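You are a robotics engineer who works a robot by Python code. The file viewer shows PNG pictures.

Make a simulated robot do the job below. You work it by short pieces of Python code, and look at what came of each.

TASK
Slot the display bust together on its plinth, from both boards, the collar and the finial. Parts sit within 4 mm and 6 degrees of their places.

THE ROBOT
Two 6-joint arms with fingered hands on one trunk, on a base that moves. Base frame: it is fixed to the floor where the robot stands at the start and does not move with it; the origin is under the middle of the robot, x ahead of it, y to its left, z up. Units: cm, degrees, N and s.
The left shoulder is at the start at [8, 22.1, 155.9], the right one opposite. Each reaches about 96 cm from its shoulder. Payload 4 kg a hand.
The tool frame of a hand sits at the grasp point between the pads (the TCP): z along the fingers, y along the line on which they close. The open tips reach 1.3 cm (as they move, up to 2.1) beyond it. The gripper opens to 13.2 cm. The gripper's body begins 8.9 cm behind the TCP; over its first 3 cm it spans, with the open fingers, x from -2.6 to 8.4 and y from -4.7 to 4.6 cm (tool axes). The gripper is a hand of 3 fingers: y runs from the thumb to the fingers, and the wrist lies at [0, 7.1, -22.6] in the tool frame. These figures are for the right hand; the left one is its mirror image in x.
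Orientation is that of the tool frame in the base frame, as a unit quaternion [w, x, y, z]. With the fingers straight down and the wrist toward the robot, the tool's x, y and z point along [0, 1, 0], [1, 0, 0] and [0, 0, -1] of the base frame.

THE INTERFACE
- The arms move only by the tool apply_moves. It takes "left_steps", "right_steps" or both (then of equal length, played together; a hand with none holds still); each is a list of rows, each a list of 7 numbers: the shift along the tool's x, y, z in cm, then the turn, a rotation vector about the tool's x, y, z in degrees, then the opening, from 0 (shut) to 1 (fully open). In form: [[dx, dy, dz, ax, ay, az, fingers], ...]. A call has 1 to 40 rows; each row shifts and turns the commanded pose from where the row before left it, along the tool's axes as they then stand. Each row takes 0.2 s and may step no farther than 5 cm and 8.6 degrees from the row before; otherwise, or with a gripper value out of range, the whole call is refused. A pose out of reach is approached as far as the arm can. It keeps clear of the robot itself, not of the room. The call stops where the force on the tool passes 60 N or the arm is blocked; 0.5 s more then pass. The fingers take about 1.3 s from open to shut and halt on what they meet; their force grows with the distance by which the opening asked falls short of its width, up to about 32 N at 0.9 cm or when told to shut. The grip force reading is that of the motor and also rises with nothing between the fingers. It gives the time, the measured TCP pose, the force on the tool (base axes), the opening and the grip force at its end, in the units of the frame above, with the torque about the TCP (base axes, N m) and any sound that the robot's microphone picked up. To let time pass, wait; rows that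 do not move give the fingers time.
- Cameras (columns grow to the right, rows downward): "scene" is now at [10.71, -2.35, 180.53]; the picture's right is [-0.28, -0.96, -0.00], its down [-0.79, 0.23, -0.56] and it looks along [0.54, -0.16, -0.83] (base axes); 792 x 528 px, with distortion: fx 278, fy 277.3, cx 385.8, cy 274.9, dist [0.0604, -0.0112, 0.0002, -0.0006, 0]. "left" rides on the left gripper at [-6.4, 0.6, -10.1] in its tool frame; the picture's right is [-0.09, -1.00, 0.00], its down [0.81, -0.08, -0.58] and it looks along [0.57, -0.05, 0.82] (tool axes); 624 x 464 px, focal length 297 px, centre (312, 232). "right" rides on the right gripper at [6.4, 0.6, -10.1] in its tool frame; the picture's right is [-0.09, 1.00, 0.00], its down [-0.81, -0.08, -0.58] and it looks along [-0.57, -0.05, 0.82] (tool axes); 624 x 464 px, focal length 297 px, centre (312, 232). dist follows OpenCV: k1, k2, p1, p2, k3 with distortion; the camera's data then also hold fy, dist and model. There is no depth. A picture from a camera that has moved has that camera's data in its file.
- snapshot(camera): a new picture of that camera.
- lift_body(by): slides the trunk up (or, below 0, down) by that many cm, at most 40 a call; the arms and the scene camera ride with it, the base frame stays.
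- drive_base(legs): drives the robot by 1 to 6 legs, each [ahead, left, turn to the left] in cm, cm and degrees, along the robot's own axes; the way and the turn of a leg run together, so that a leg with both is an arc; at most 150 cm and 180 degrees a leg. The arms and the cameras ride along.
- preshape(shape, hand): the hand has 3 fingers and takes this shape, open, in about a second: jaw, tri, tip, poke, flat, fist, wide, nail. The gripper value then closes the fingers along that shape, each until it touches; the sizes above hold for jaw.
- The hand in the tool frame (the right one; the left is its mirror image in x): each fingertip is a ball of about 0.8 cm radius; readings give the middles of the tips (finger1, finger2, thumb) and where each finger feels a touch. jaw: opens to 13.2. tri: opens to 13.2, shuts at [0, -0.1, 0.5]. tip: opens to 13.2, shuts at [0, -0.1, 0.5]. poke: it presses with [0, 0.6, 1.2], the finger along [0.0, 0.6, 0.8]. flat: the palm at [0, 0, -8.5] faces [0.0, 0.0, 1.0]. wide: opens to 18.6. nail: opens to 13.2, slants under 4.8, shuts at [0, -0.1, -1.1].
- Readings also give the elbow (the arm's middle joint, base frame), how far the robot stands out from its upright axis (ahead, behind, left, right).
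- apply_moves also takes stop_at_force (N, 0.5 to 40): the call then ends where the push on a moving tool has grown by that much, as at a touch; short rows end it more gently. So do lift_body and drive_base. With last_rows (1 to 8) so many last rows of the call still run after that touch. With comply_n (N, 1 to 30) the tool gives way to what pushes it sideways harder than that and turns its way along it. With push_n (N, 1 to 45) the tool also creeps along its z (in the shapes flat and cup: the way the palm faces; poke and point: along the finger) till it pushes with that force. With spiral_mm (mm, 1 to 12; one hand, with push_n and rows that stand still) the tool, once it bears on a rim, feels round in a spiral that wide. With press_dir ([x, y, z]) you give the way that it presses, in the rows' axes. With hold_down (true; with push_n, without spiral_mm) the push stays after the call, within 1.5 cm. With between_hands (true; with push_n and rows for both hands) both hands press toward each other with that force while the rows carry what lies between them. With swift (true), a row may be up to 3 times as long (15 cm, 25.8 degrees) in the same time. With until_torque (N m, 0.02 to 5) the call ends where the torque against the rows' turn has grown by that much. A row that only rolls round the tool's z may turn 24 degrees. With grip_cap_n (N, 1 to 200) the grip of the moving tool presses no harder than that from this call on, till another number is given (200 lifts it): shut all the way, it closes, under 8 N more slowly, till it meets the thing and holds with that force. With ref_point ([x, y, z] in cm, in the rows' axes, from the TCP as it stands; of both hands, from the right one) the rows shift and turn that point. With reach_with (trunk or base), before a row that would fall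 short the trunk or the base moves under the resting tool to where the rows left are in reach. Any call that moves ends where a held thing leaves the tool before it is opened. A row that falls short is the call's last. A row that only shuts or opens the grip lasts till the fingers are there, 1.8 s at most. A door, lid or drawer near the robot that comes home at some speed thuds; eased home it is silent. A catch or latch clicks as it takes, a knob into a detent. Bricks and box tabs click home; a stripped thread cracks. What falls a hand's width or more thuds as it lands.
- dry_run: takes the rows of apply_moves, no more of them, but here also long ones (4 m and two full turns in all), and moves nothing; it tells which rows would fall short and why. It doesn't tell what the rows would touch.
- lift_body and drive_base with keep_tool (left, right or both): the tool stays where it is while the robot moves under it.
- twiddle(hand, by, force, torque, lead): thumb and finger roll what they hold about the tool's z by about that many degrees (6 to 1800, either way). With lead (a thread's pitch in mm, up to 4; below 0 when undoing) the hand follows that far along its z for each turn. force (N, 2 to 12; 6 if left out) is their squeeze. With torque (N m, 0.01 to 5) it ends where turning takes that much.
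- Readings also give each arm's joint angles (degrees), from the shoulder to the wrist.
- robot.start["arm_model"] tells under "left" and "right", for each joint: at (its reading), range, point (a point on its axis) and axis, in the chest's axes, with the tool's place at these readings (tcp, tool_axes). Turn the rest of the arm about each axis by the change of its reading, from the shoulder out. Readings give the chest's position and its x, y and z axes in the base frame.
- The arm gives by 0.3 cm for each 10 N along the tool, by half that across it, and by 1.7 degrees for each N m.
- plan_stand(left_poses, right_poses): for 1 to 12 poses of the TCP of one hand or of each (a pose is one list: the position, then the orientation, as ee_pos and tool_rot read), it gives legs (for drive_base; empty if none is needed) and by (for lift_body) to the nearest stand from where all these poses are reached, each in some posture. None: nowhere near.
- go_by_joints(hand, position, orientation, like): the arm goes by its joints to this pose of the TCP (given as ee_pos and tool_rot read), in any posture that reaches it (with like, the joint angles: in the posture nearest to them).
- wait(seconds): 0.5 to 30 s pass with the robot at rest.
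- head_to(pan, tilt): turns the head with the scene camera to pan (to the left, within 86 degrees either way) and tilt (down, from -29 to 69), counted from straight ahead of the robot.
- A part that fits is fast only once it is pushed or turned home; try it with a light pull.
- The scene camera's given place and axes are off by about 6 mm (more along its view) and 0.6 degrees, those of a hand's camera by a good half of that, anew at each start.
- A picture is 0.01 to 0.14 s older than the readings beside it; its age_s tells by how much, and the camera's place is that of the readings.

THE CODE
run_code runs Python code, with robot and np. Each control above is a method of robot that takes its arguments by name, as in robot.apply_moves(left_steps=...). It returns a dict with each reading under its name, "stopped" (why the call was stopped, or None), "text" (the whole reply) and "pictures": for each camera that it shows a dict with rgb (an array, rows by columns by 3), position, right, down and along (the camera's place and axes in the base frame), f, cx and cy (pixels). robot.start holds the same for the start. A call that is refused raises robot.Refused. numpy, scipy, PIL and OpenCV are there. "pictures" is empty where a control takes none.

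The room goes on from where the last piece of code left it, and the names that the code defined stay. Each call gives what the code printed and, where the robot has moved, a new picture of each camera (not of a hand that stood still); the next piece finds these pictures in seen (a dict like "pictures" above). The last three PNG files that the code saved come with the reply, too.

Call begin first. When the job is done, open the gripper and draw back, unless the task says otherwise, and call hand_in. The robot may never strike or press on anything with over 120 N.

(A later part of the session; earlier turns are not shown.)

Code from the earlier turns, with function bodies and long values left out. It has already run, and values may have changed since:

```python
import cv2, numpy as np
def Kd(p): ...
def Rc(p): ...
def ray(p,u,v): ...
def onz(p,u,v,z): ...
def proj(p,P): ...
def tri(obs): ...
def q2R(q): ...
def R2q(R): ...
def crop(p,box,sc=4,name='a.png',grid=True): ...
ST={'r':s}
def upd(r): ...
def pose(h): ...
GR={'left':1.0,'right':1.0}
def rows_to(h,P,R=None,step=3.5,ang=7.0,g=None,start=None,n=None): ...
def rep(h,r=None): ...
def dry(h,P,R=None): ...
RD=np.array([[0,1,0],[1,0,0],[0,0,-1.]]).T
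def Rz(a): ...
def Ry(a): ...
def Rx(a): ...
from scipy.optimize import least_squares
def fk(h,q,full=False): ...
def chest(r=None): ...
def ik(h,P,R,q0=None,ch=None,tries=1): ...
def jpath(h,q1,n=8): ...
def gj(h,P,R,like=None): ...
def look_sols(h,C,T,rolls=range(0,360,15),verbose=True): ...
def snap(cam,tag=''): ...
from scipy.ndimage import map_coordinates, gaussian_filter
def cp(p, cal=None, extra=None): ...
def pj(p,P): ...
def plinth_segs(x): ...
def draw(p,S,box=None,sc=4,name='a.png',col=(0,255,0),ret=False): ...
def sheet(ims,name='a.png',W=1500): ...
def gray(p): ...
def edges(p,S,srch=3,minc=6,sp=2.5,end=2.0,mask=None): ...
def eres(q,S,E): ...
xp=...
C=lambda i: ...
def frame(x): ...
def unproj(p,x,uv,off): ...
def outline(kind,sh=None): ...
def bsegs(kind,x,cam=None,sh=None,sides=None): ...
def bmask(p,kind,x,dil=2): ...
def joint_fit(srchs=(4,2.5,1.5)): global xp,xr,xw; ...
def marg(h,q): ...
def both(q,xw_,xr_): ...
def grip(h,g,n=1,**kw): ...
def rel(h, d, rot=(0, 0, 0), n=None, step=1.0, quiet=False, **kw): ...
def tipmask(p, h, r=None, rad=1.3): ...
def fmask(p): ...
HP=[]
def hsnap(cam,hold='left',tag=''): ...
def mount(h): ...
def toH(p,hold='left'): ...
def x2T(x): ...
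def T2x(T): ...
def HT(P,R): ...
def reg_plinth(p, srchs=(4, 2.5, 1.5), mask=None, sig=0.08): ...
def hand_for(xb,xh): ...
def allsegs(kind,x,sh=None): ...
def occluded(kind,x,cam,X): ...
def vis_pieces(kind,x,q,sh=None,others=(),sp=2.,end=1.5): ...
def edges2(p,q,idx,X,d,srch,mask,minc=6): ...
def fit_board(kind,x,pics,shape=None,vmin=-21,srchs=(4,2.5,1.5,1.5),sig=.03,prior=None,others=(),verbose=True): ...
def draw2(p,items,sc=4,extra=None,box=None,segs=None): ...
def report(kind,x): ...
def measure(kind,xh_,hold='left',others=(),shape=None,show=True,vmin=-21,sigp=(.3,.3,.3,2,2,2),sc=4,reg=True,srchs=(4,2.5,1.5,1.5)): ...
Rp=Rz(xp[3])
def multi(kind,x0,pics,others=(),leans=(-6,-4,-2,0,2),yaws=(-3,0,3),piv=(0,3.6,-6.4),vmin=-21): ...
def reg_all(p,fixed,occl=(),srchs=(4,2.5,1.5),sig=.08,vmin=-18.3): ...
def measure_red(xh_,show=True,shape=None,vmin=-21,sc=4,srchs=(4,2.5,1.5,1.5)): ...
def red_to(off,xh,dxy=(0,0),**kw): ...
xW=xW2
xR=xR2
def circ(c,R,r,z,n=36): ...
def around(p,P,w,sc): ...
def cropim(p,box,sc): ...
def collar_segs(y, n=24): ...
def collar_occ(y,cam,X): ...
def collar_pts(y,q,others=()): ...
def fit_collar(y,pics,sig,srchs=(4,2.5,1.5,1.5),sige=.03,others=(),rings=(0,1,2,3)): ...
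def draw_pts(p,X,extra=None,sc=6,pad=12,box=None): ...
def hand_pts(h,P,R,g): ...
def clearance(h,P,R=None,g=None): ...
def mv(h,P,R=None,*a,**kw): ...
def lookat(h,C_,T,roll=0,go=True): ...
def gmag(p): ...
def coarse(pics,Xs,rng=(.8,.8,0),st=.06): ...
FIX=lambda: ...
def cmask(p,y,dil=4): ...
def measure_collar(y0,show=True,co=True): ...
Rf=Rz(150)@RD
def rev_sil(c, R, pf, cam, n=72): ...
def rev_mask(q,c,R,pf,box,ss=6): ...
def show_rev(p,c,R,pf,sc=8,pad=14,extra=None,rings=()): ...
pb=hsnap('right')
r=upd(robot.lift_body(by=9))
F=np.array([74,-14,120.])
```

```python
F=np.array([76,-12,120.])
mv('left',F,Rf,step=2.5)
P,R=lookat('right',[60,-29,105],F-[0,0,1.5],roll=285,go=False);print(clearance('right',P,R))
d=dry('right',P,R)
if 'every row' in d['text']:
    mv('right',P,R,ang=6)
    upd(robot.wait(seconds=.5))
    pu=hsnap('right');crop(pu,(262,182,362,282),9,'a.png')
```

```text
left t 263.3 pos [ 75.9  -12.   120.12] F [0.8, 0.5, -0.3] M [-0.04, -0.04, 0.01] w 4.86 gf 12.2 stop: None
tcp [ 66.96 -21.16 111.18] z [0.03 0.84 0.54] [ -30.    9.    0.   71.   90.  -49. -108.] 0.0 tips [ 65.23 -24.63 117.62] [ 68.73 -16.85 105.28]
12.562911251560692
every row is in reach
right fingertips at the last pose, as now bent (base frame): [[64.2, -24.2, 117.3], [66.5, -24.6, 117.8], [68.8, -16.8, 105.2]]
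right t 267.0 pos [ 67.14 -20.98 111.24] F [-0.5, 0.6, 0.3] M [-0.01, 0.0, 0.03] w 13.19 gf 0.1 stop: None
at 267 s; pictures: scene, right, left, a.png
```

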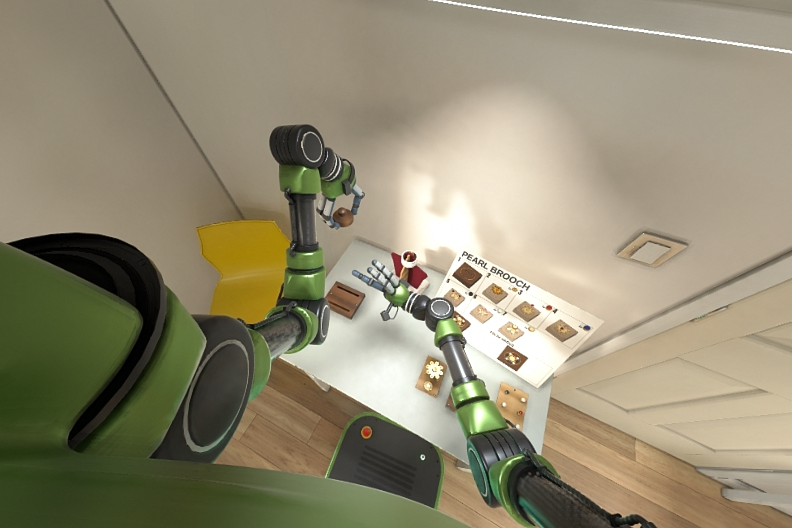

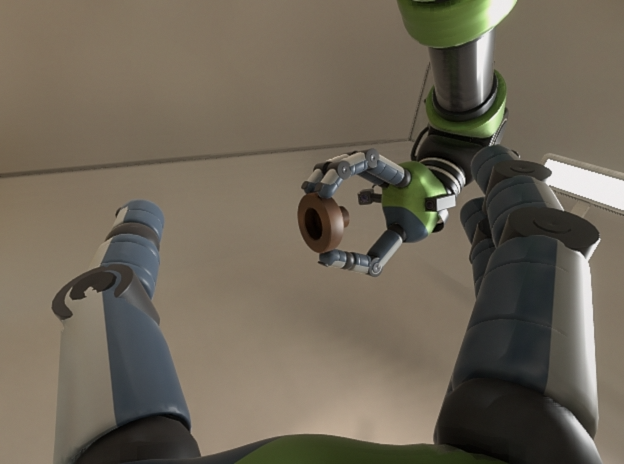

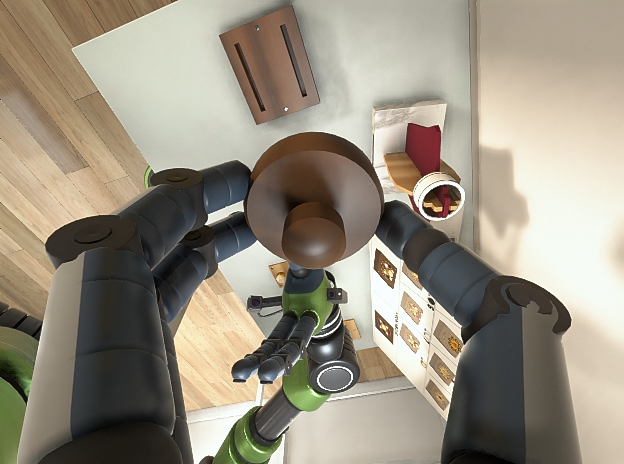

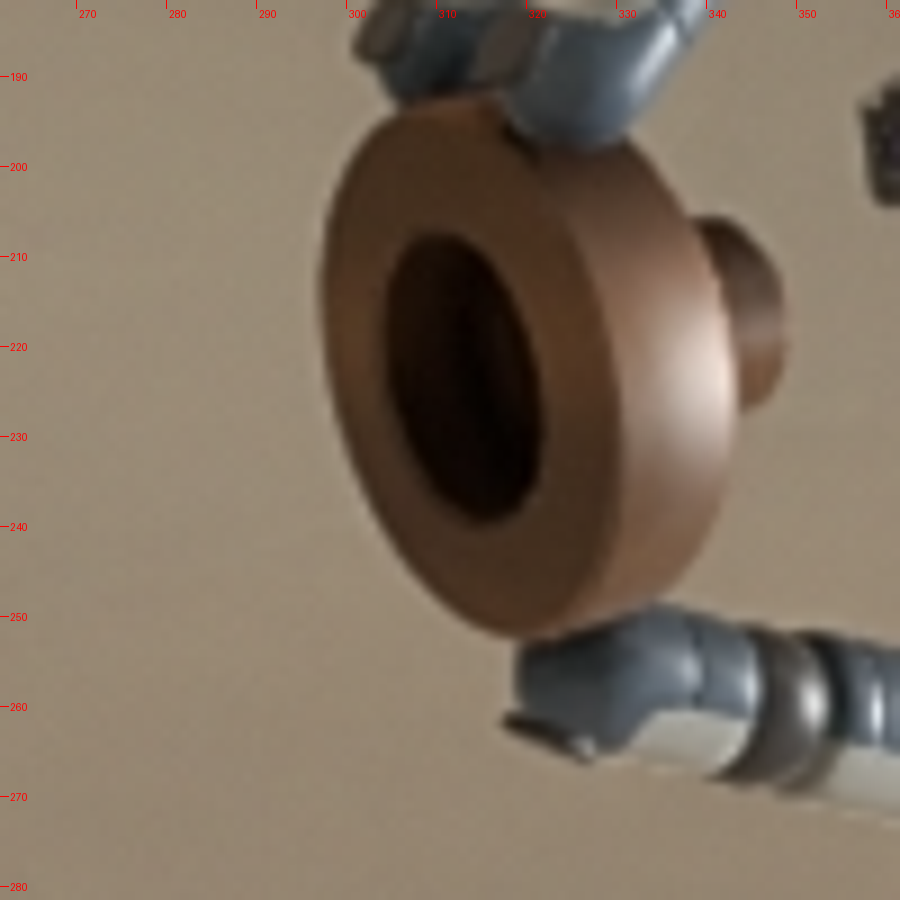

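```python
P,R=lookat('right',[63,-37,106],[85.7,-29,98],go=False);print(clearance('right',P,R))
Pm=np.array([66,-30,107.])
d=dry('right',Pm,R);assert 'every row' in d['text']
mv('right',Pm,R,ang=6)
mv('left',[85.65,-29.3,110],Rz(130)@RD,step=2.5)
mv('left',[85.65,-29.3,103],Rz(130)@RD,step=1.5,stop_at_force=4)
mv('right',P,R,step=2)
upd(robot.wait(seconds=.5));print(ST['r'].get('left_touch'))
pa=hsnap('left');pb=hsnap('right');crop(pb,(250,150,380,300),7,'a.png')
```

```text
tcp [ 73.99 -33.15 102.46] z [0.9  0.32 0.29] [-34.  -1.   0.  68. 139. -41. -67.] 0.0 tips [ 76.73 -40.1  103.27] [ 72.15 -25.88 101.95]
12.905539368335086
every row is in reach
right fingertips at the last pose, as now bent (base frame): [[68.3, -36.8, 108.8], [69.0, -36.8, 106.5], [64.0, -22.7, 106.4]]
right t 271.0 pos [ 65.97 -30.06 106.87] F [0.1, -0.3, -0.1] M [0.01, -0.02, -0.02] w 13.19 gf 0.0 stop: None
left t 273.9 pos [ 85.66 -29.74 109.83] F [-0.2, 0.3, 0.4] M [0.01, 0.01, 0.0] w 4.86 gf 12.4 stop: None
left t 277.4 pos [ 85.54 -29.05 102.89] F [-0.9, -0.1, 0.0] M [0.01, -0.01, -0.02] w 4.87 gf 12.1 stop: None
right t 278.9 pos [ 73.75 -33.09 102.65] F [0.4, -0.2, 0.1] M [-0.02, -0.01, -0.02] w 13.19 gf 0.1 stop: None
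[[-1.0, 2.83, 0.5], [0.83, 2.56, 0.51], [-0.17, -2.68, 0.41]]
at 279 s; pictures: scene, right, left, a.png
```

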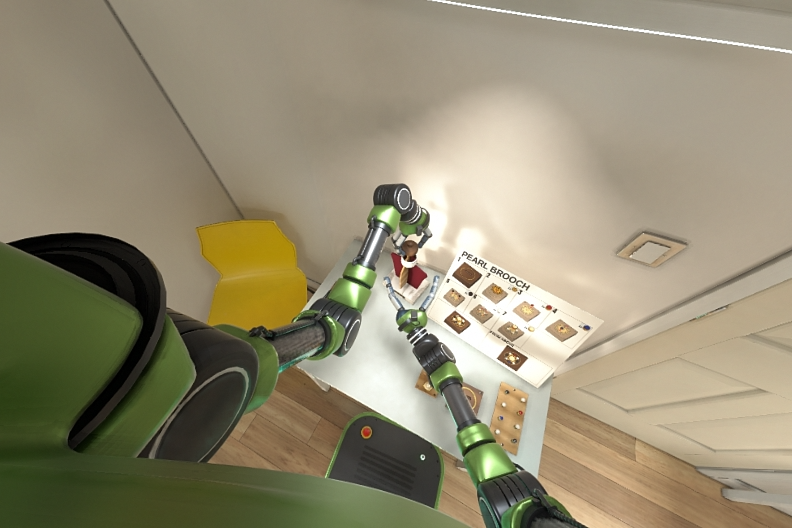

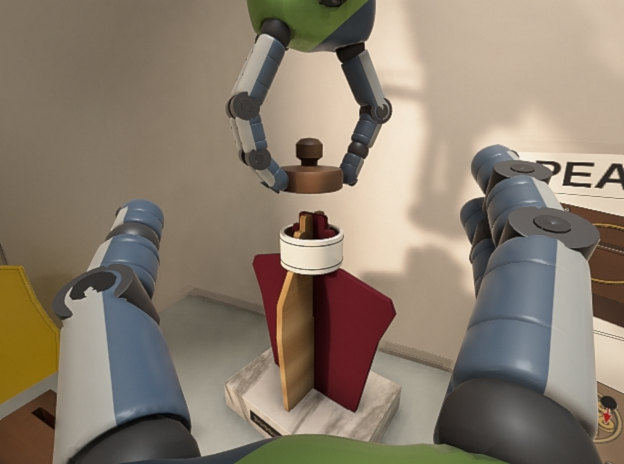

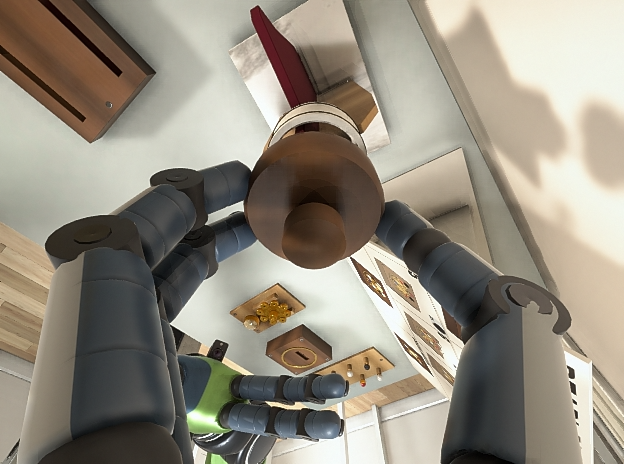

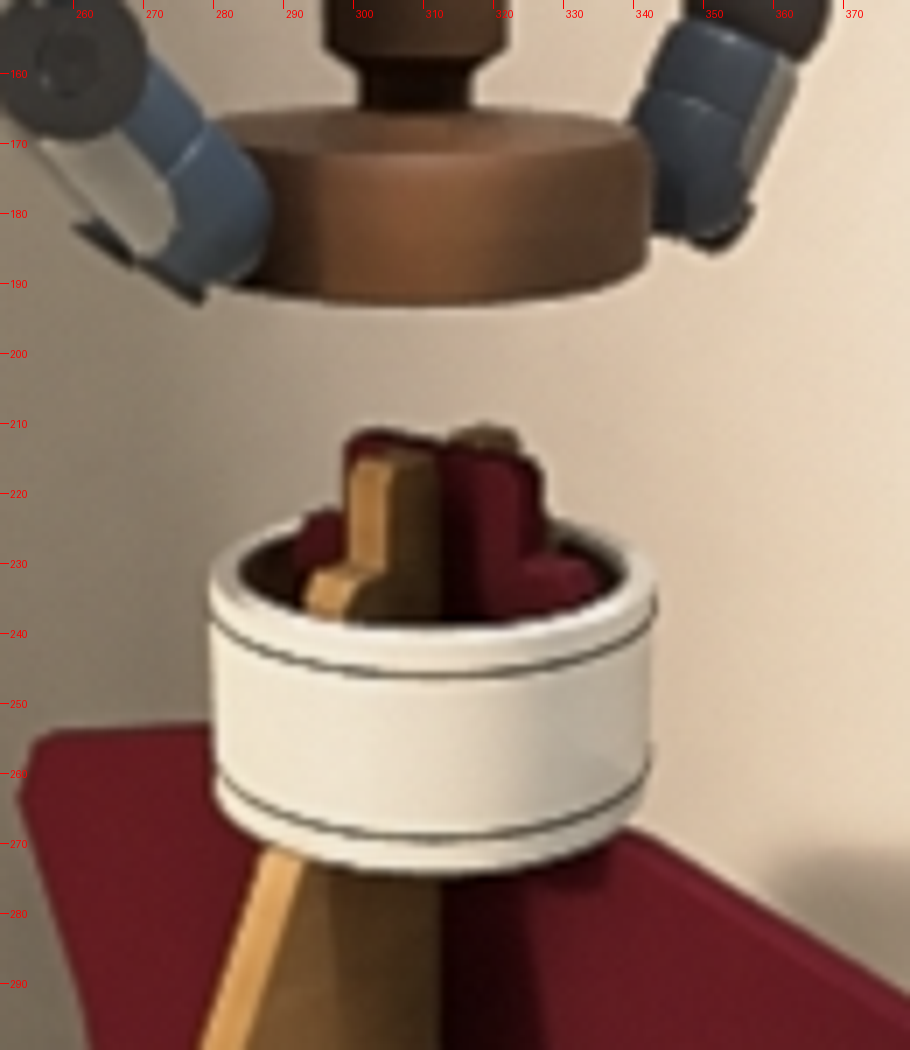

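```python
PF=np.array([[2.7,0],[2.78,.1],[2.78,1.3],[2.6,1.55],[.65,1.75],[.65,2.3],[1.05,2.55],[1.08,3.35],[.6,3.75],[0.01,3.85]])
def rev_edges(p,q,c,R,pf,srch,mask):
    X=rev_sil(c,R,pf,None,48);uv=pj(q,X.reshape(-1,3));box=(int(uv[:,0].min()-6),int(uv[:,1].min()-6),int(uv[:,0].max()+6),int(uv[:,1].max()+6));ss=8
    m=(rev_mask(q,c,R,pf,box,ss)>128).astype(np.uint8);sd=cv2.distanceTransform(m,cv2.DIST_L2,5)-cv2.distanceTransform(1-m,cv2.DIST_L2,5)
    sds=gaussian_filter(sd,5);gy,gx=np.gradient(sds)
    par=np.array([(i,t,a) for i in range(len(pf)-1) for t in np.linspace(0,1,max(1,int(np.linalg.norm(pf[i+1]-pf[i])/.15)),endpoint=False) for a in np.linspace(0,2*np.pi,240,endpoint=False)])
    X=rev_pt(par,c,R,pf);uv=pj(q,X);w=(uv-box[:2]+.5)*ss-.5
    d=map_coordinates(sd,[w[:,1],w[:,0]],order=1);ok=np.where(d<1.8)[0];ok=ok[np.argsort(d[ok])];seen_=set();keep=[]
    for j in ok:
        k=(int(uv[j,0]/2),int(uv[j,1]/2))
        if k not in seen_: seen_.add(k);keep.append(j)
    keep=np.array(keep);n=np.c_[map_coordinates(gx,[w[keep,1],w[keep,0]],order=1),map_coordinates(gy,[w[keep,1],w[keep,0]],order=1)];n/=np.linalg.norm(n,axis=1)[:,None]+1e-9
    E=edges2(p,q,np.arange(len(keep)),X[keep],np.c_[n[:,1],-n[:,0]],srch,mask);j=E[:,0].astype(int)
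    return par[keep][j],n[j],E[:,1:]
def rev_pt(par,c,R,pf):
    i=par[:,0].astype(int);rz=pf[i]+(pf[i+1]-pf[i])*par[:,1:2]
    return np.c_[rz[:,0]*np.cos(par[:,2]),rz[:,0]*np.sin(par[:,2]),rz[:,1]]@R.T+c
def fit_fin(y,pics,sigpf=1e-3,srchs=(6,4,2.5,1.5),sigt=2.):
    y=np.array(y,float);y0=y.copy();pf=PF.copy()
    for srch in srchs:
        Es=[rev_edges(p,cp(p),y[:3],Rx(y[3])@Ry(y[4]),pf,srch,fmask(p)) for p in pics]
        def f(z):
            pf2=z[5:].reshape(-1,2)
            r=np.concatenate([((pj(cp(p),rev_pt(a,z[:3],Rx(z[3])@Ry(z[4]),pf2))-e)*n).sum(1) for p,(a,n,e) in zip(pics,Es)])/.6
            return np.r_[np.sign(r)*np.sqrt(np.log1p(r*r)),(z[:5]-y0)/[.5,.5,.5,sigt,sigt],(z[5:]-PF.ravel())/sigpf,z[6]/.001]
        o=least_squares(f,np.r_[y,pf.ravel()],max_nfev=15);y=o.x[:5];pf=o.x[5:].reshape(-1,2)
    print('fin',y,np.median(np.abs(o.fun)).round(2),[len(e[0]) for e in Es]);return y,pf
yCs=np.array([85.62,-29.2,97.55,0,0,2.32,2.78,2.8])
def fin_mask(p,y,dil=5):
    H_,W_=p['rgb'].shape[:2];return cv2.dilate((rev_mask(cp(p),y[:3],Rx(y[3])@Ry(y[4]),PF,(0,0,W_,H_),1)>100).astype(np.uint8),np.ones((2*dil+1,)*2,np.uint8))
def measure_fin(y0,pics=None,sigpf=1e-3):
    pa,pb=pics or (hsnap('left'),hsnap('right'))
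    for p in(pa,pb):
        fm=p['fm'];p['fm']=fm|cmask(p,yCs,3)|fin_mask(p,y0);reg_all(p,FIX());p['fm']=fm
    y,pf=fit_fin(y0,[pa,pb],sigpf);print('offset from neck top',y[:3]-(xW[:3]+xR[:3])/2,'tcp',pose('left')[0])
    ims=[]
    for p,s_ in((pa,4),(pb,8)): ims.append(show_rev(p,y[:3],Rx(y[3])@Ry(y[4]),pf,sc=s_,pad=12))
    sheet(ims)
    return y,pf
P_,R_=pose('left');y0=np.r_[P_+R_@[0,.1,1.5],0,0]
yF,pf=measure_fin(y0,(pa,pb),sigpf=.08);print(pf.T)
draw2(pb,FIX(),sc=5,box=(240,190,410,420)).save('b.png')
```

```text
reg left 139 [49, 110] [-0.02 -0.02  0.13 -0.08 -0.14 -0.02] 0.28
reg right 85 [172, 267] [ 0.1  -0.04  0.07 -0.05 -0.09 -0.05] 0.34
fin [ 85.74 -28.81 101.38   0.76  -0.71] 0.28 [159, 94]
offset from neck top [0.09 0.38 2.22] tcp [ 85.57 -29.05 102.87]
[[ 2.66  2.8   2.81  2.66  0.63  0.7   1.06  1.09  0.61  0.02]
 [-0.    0.05  1.28  1.52  1.76  2.22  2.49  3.49  3.84  3.93]]
at 279 s; pictures: a.png, b.png
```

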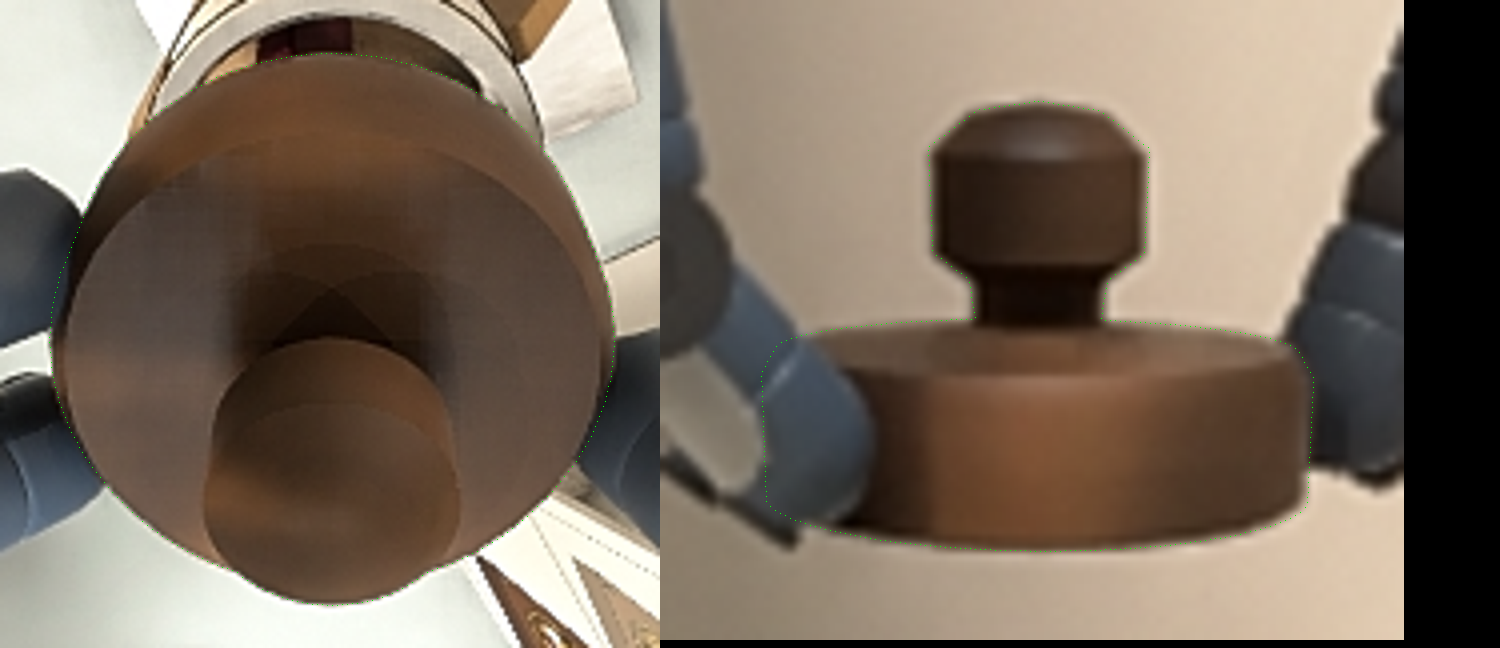

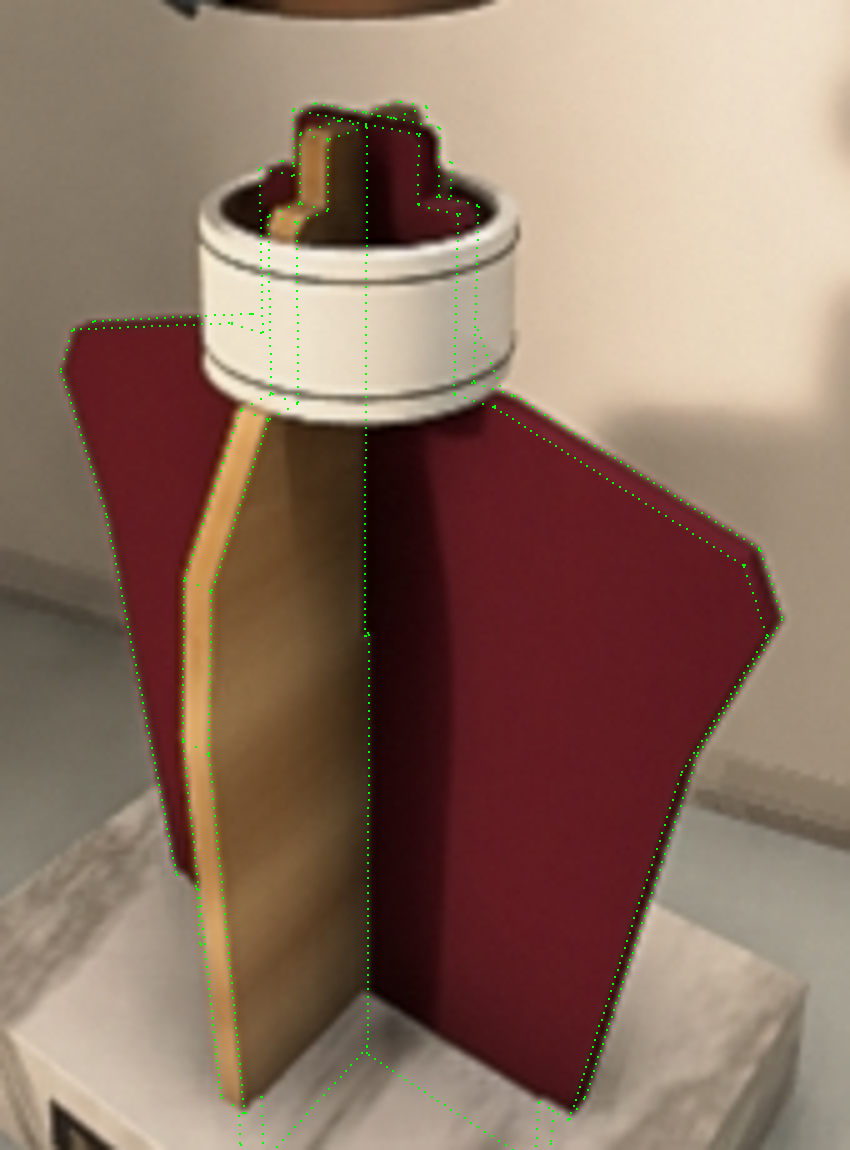

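```python
PF=pf.copy()
rel('left',[-.09,-.37,-.5],rot=(-.5,.5,0),n=3)
r=rel('left',[0,0,-1.3],step=.2,stop_at_force=3)
upd(robot.wait(seconds=.5))
yF,_=measure_fin(np.r_[yF[:3]+[-.09,-.37,-1.8],0,0])
crop(HP[-1],(260,150,370,280),8,'b.png')
```

```text
left t 280.2 pos [ 85.62 -29.37 102.52] F [0.1, -0.6, 0.4] M [0.04, 0.0, 0.01] w 4.87 gf 11.7 stop: None
left t 282.2 pos [ 85.4  -29.46 101.06] F [0.9, 0.0, -0.7] M [-0.03, 0.01, -0.04] w 4.87 gf 11.9 stop: None
reg left 126 [44, 108] [ 0.02 -0.17  0.03 -0.02 -0.09 -0.07] 0.34
reg right 89 [151, 239] [ 0.1  -0.03  0.09 -0.07 -0.09 -0.06] 0.32
fin [ 85.61 -29.28  99.37   0.06  -0.44] 0.29 [157, 92]
offset from neck top [-0.03 -0.09  0.22] tcp [ 85.39 -29.46 101.03]
at 283 s; pictures: scene, left, a.png, b.png
```

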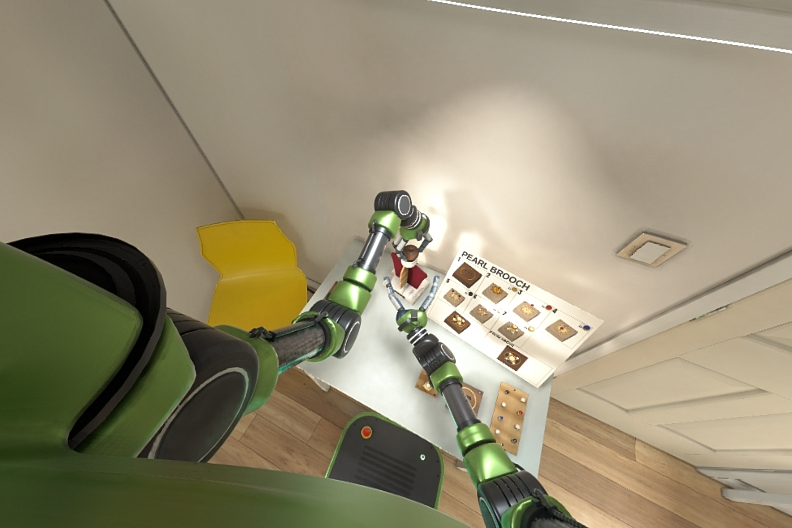

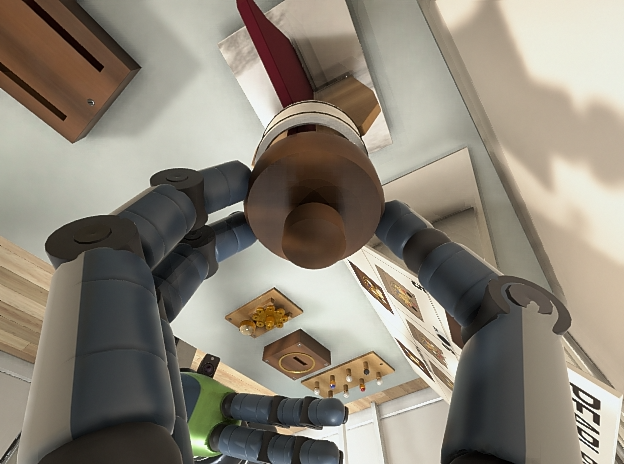

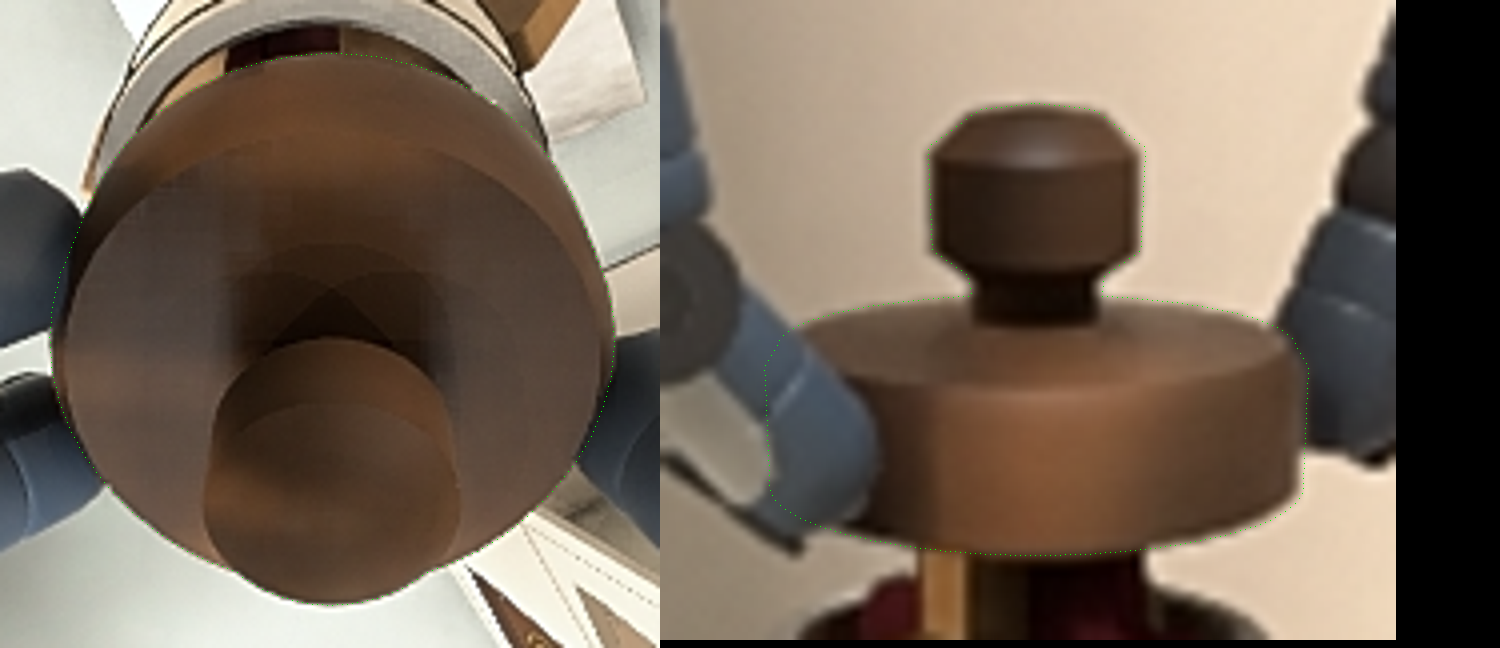

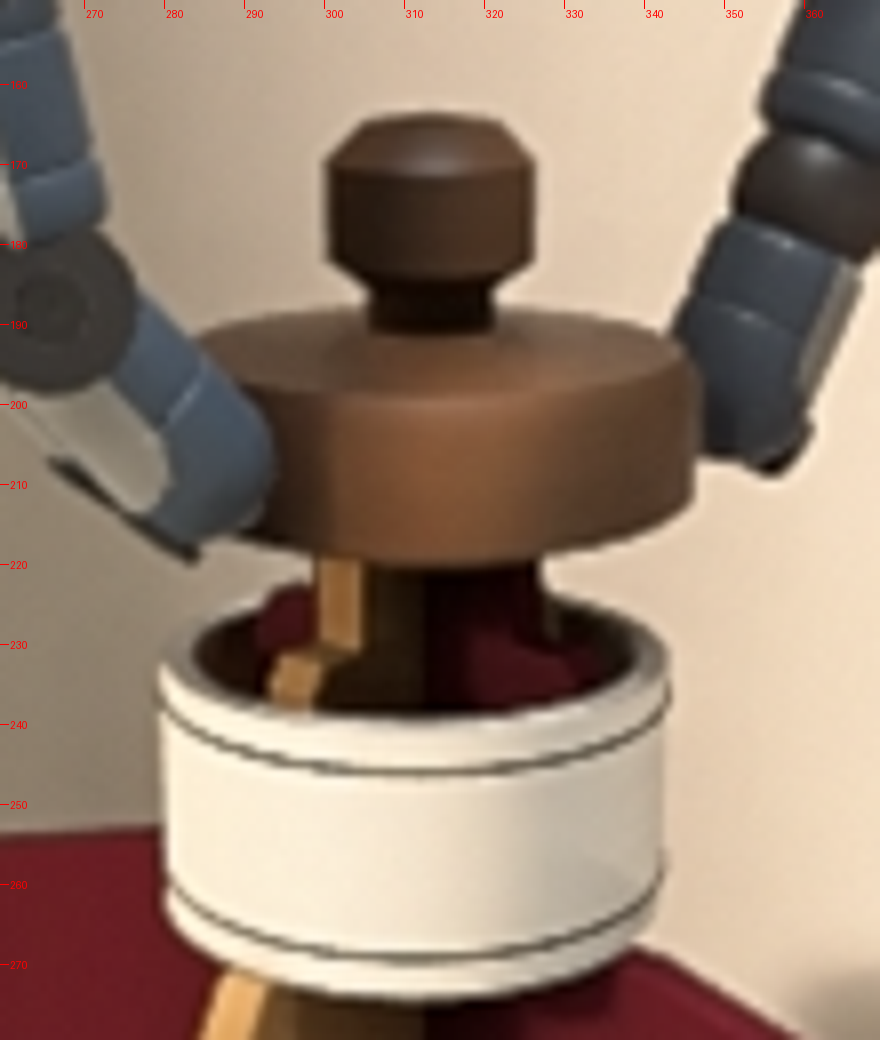

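```python
rel('left',[.03,.07,0],n=1)
r=rel('left',[0,0,-2.0],step=.08,stop_at_force=3)
r=upd(robot.wait(seconds=.5));print(r['left_mean force'],r['left_moment'])
yF,_=measure_fin(np.r_[yF[:2],pose('left')[0][2]-1.6,0,0])
crop(HP[-1],(260,160,370,290),8,'b.png')
```

```text
left t 282.9 pos [ 85.39 -29.46 101.03] F [0.8, -0.1, -0.1] M [0.0, -0.03, -0.01] w 4.87 gf 12.3 stop: None
left t 287.9 pos [ 85.55 -29.47  99.5 ] F [-0.4, -1.0, 0.7] M [0.05, 0.01, 0.0] w 4.86 gf 12.3 stop: stopped in row 23 (left hand): the force on the tool changed by as much as was asked; the commanded pose now lies on the row's line, as far along as the tool got
[-0.16, -0.11, 0.68] [-0.05, 0.04, 0.01]
reg left 130 [54, 113] [-0.13 -0.1  -0.01 -0.04  0.06 -0.02] 0.33
reg right 81 [151, 235] [ 0.08 -0.02  0.08 -0.05 -0.08 -0.08] 0.32
fin [ 85.66 -29.22  98.03   0.26  -0.31] 0.25 [163, 86]
offset from neck top [ 0.01 -0.03 -1.13] tcp [ 85.53 -29.47  99.51]
at 288 s; pictures: scene, left, a.png, b.png
```

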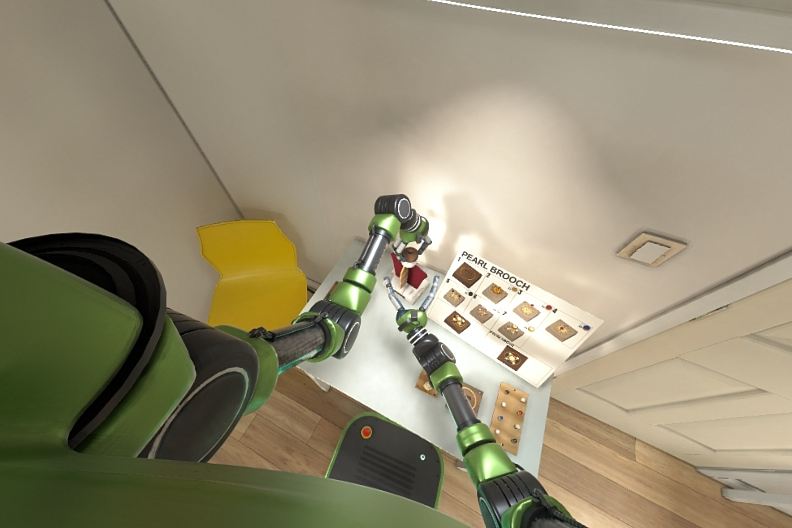

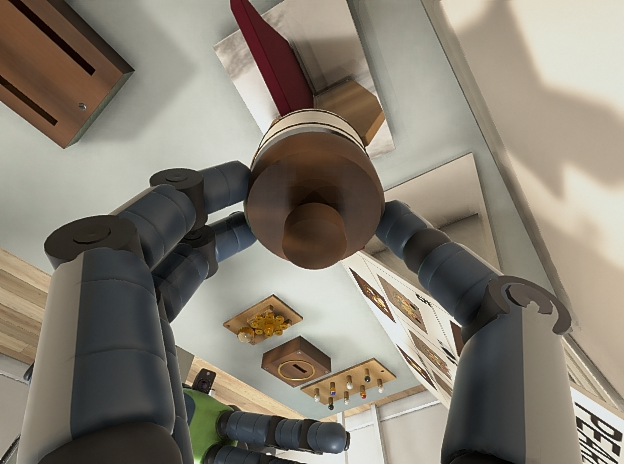

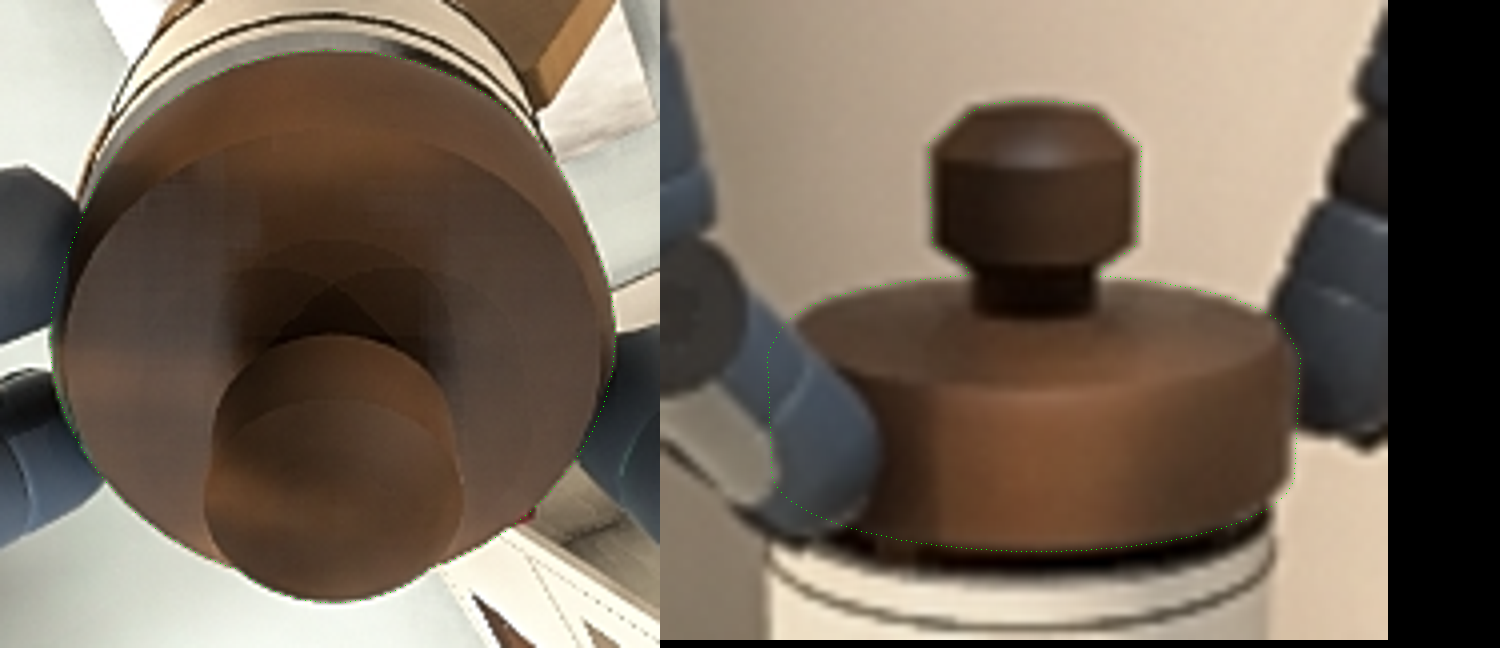

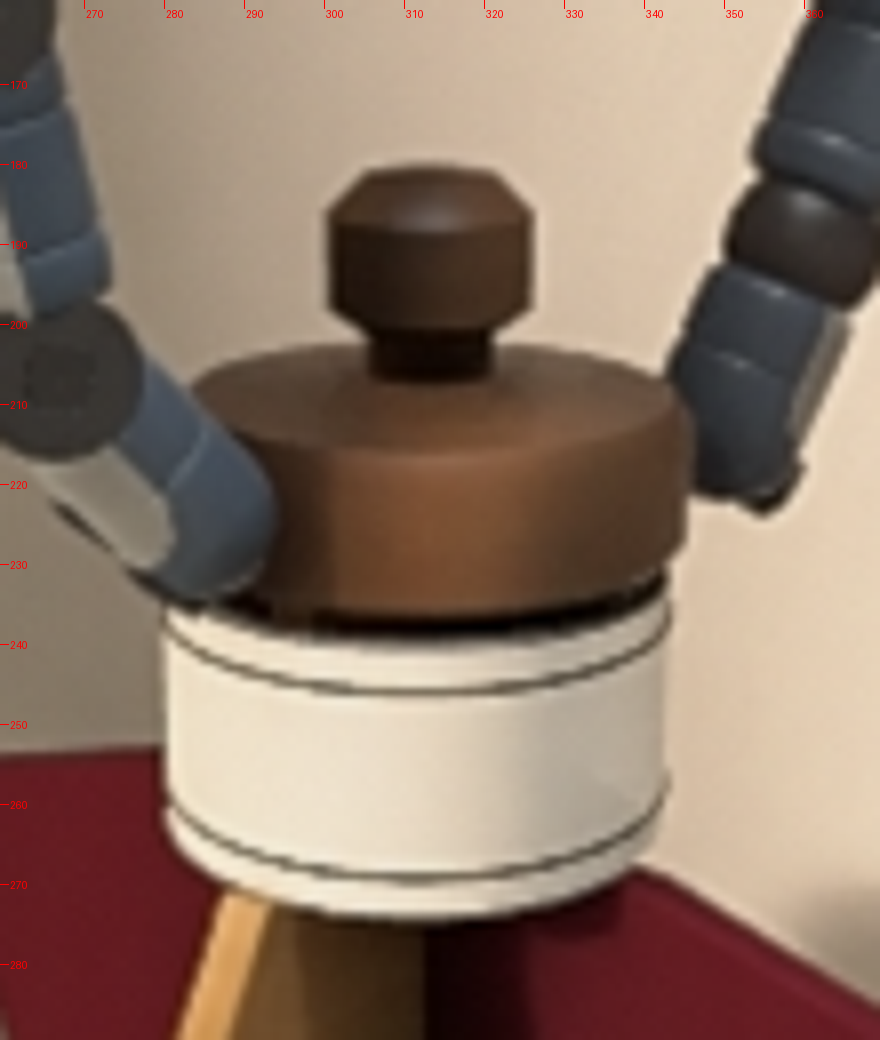

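```python
r=upd(robot.apply_moves(left_steps=[[0,0,0,0,0,0,g] for g in(.34,.38,.42,.47,.52,.58)]));GR['left']=.58;rep('left')
rel('left',[0,0,9],step=1.2,stop_at_force=4)
mv('left',[83,-19,108],Rz(140)@RD,g=1.0,step=2)
upd(robot.wait(seconds=2))
pa=hsnap('left');pb=hsnap('right')
for p in(pa,pb):
    fm=p['fm'];p['fm']=fm|cmask(p,yCs,3)|fin_mask(p,yF);reg_plinth(p,mask=bmask(p,'wood',xW,4)|bmask(p,'red',xR,4));p['fm0']=fm
xW3,_,ex=fit_board('wood',xW,[pa,pb],sig=.03,vmin=-18.3,others=[('red',xR)]);report('wood',xW3)
xR3,_,ex=fit_board('red',xR,[pa,pb],sig=.03,vmin=-18.3,others=[('wood',xW3)]);report('red',xR3)
for p in(pa,pb):p['fm']=p['fm0']
y,_=fit_fin(yF,[pa,pb]);print('finial in plinth frame',Rp.T@(y[:3]-xp[:3]))
for p in(pa,pb):p['fm']=p['fm0']|fin_mask(p,y,1)
yc_,_=fit_collar(yCs,[pa,pb],np.array([.5,.5,.5,3,3,.02,.02,.02]),srchs=(3,2,1.5),sige=.02,others=FIX());print('collar top in plinth frame',Rp.T@(yc_[:3]-xp[:3]))
crop(pb,(215,165,415,440),4,'a.png')
```

```text
left t 290.6 pos [ 85.54 -29.47  99.49] F [-0.4, -0.3, 0.1] M [-0.03, 0.01, -0.06] w 7.51 gf 0.0 stop: None
left t 294.7 pos [ 85.64 -29.17 108.4 ] F [-0.5, 0.0, 0.3] M [0.02, -0.02, -0.01] w 7.54 gf 0.0 stop: None
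left t 296.6 pos [ 83.04 -19.18 108.32] F [0.1, 0.4, 0.2] M [0.03, 0.02, 0.03] w 13.18 gf 0.0 stop: None
reg left 127 [-0.02 -0.05  0.05  0.02 -0.01 -0.04] 0.26
reg right 92 [ 0.04 -0.07 -0.07  0.03  0.04  0.05] 0.3
wood [  85.64  -29.19   99.18 -108.65    0.11   -0.03] med 0.25 [68, 147] cost 16
tab ends/mid in plinth frame [-3.5  -0.03 -1.53] [-0.01 -0.05 -1.54] [ 3.48 -0.07 -1.54] top [ 0.   -0.08 18.46]
red [ 85.64 -29.22  99.21 -18.28   0.17   0.21] med 0.29 [76, 230] cost 47
tab ends/mid in plinth frame [-0.04 -4.5  -1.57] [-0.04 -0.05 -1.55] [-0.04  4.41 -1.53] top [ 0.02 -0.12 18.5 ]
fin [ 85.7  -29.19  97.97   1.95  -3.73] 0.54 [127, 102]
finial in plinth frame [ 0.06 -0.06 17.25]
collar [ 85.65 -29.07  97.65   1.05   0.07   2.32   2.76   2.81] 0.27 [59, 42]
collar top in plinth frame [-0.02  0.03 16.94]
at 299 s; pictures: scene, left, a.png
```

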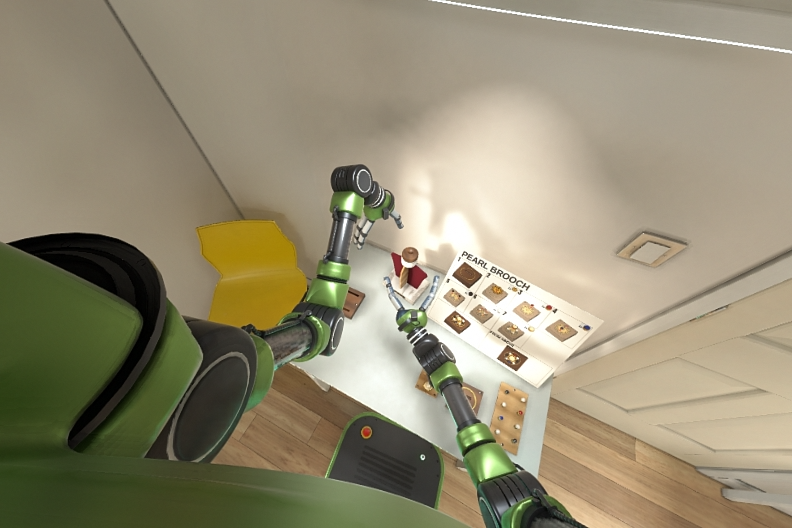

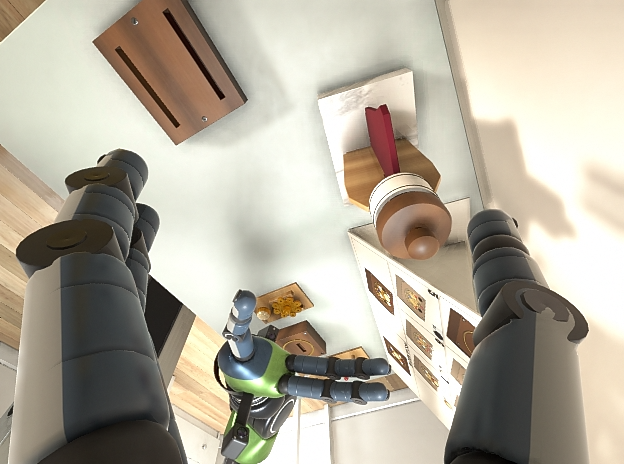

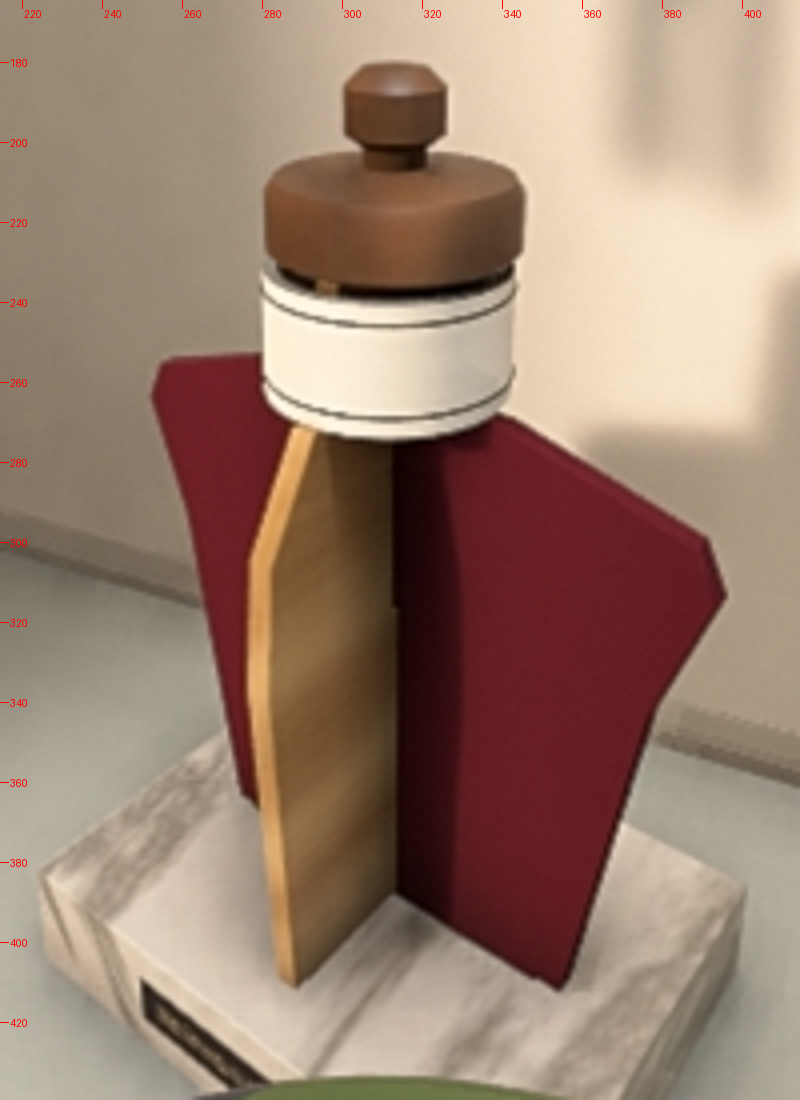

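```python
mv('left',[78,-4,110],Rz(150)@RD,step=2.5)
P,R=lookat('right',[60,-40,104],[85.7,-29,94]);upd(robot.wait(seconds=.5));p1=hsnap('right')
P,R=lookat('right',[60,-22,104],[85.7,-29,94],go=False);print(clearance('right',P,R))
pl=hsnap('left')
for p in(p1,pl):
    fm=p['fm'];p['fm']=fm|cmask(p,yCs,3)|fin_mask(p,yF);reg_all(p,FIX());p['fm']=fm
y,_=fit_fin(yF,[p1,pl,pb],srchs=(3,2,1.5));print('finial in plinth frame',Rp.T@(y[:3]-xp[:3]))
sheet([show_rev(p,y[:3],Rx(y[3])@Ry(y[4]),PF,sc=6,pad=22) for p in(p1,pl)])
```

```text
left t 300.9 pos [ 78.04  -3.74 109.87] F [1.0, 0.4, -1.1] M [-0.01, -0.01, 0.03] w 13.18 gf 0.0 stop: None
tcp [ 70.64 -35.47 100.2 ] z [0.89 0.38 0.27] [-30.  -5.   0.  70. 133. -47. -62.] 0.0 tips [ 73.85 -42.22 101.  ] [ 68.32 -28.34  99.67]
right t 302.1 pos [ 70.33 -35.29 100.33] F [-0.5, 0.0, 0.5] M [-0.01, 0.02, 0.03] w 13.19 gf 0.1 stop: None
tcp [ 71.09 -25.05 100.02] z [ 0.93 -0.25  0.25] [-43.   2.   0.  71. 164. -19. -90.] 14.56 tips [ 69.42 -32.33 100.82] [ 73.7  -18.01  99.48]
15.945018314625033
reg right 122 [139, 216] [ 0.08  0.03  0.    0.01 -0.04  0.03] 0.25
reg left 93 [74, 88] [-0.02 -0.01 -0.03  0.02 -0.01 -0.03] 0.42
fin [ 85.65 -29.23  98.04   0.2   -0.31] 0.31 [112, 55, 0]
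finial in plinth frame [ 0.03 -0.12 17.33]
at 303 s; pictures: scene, right, left, a.png
```

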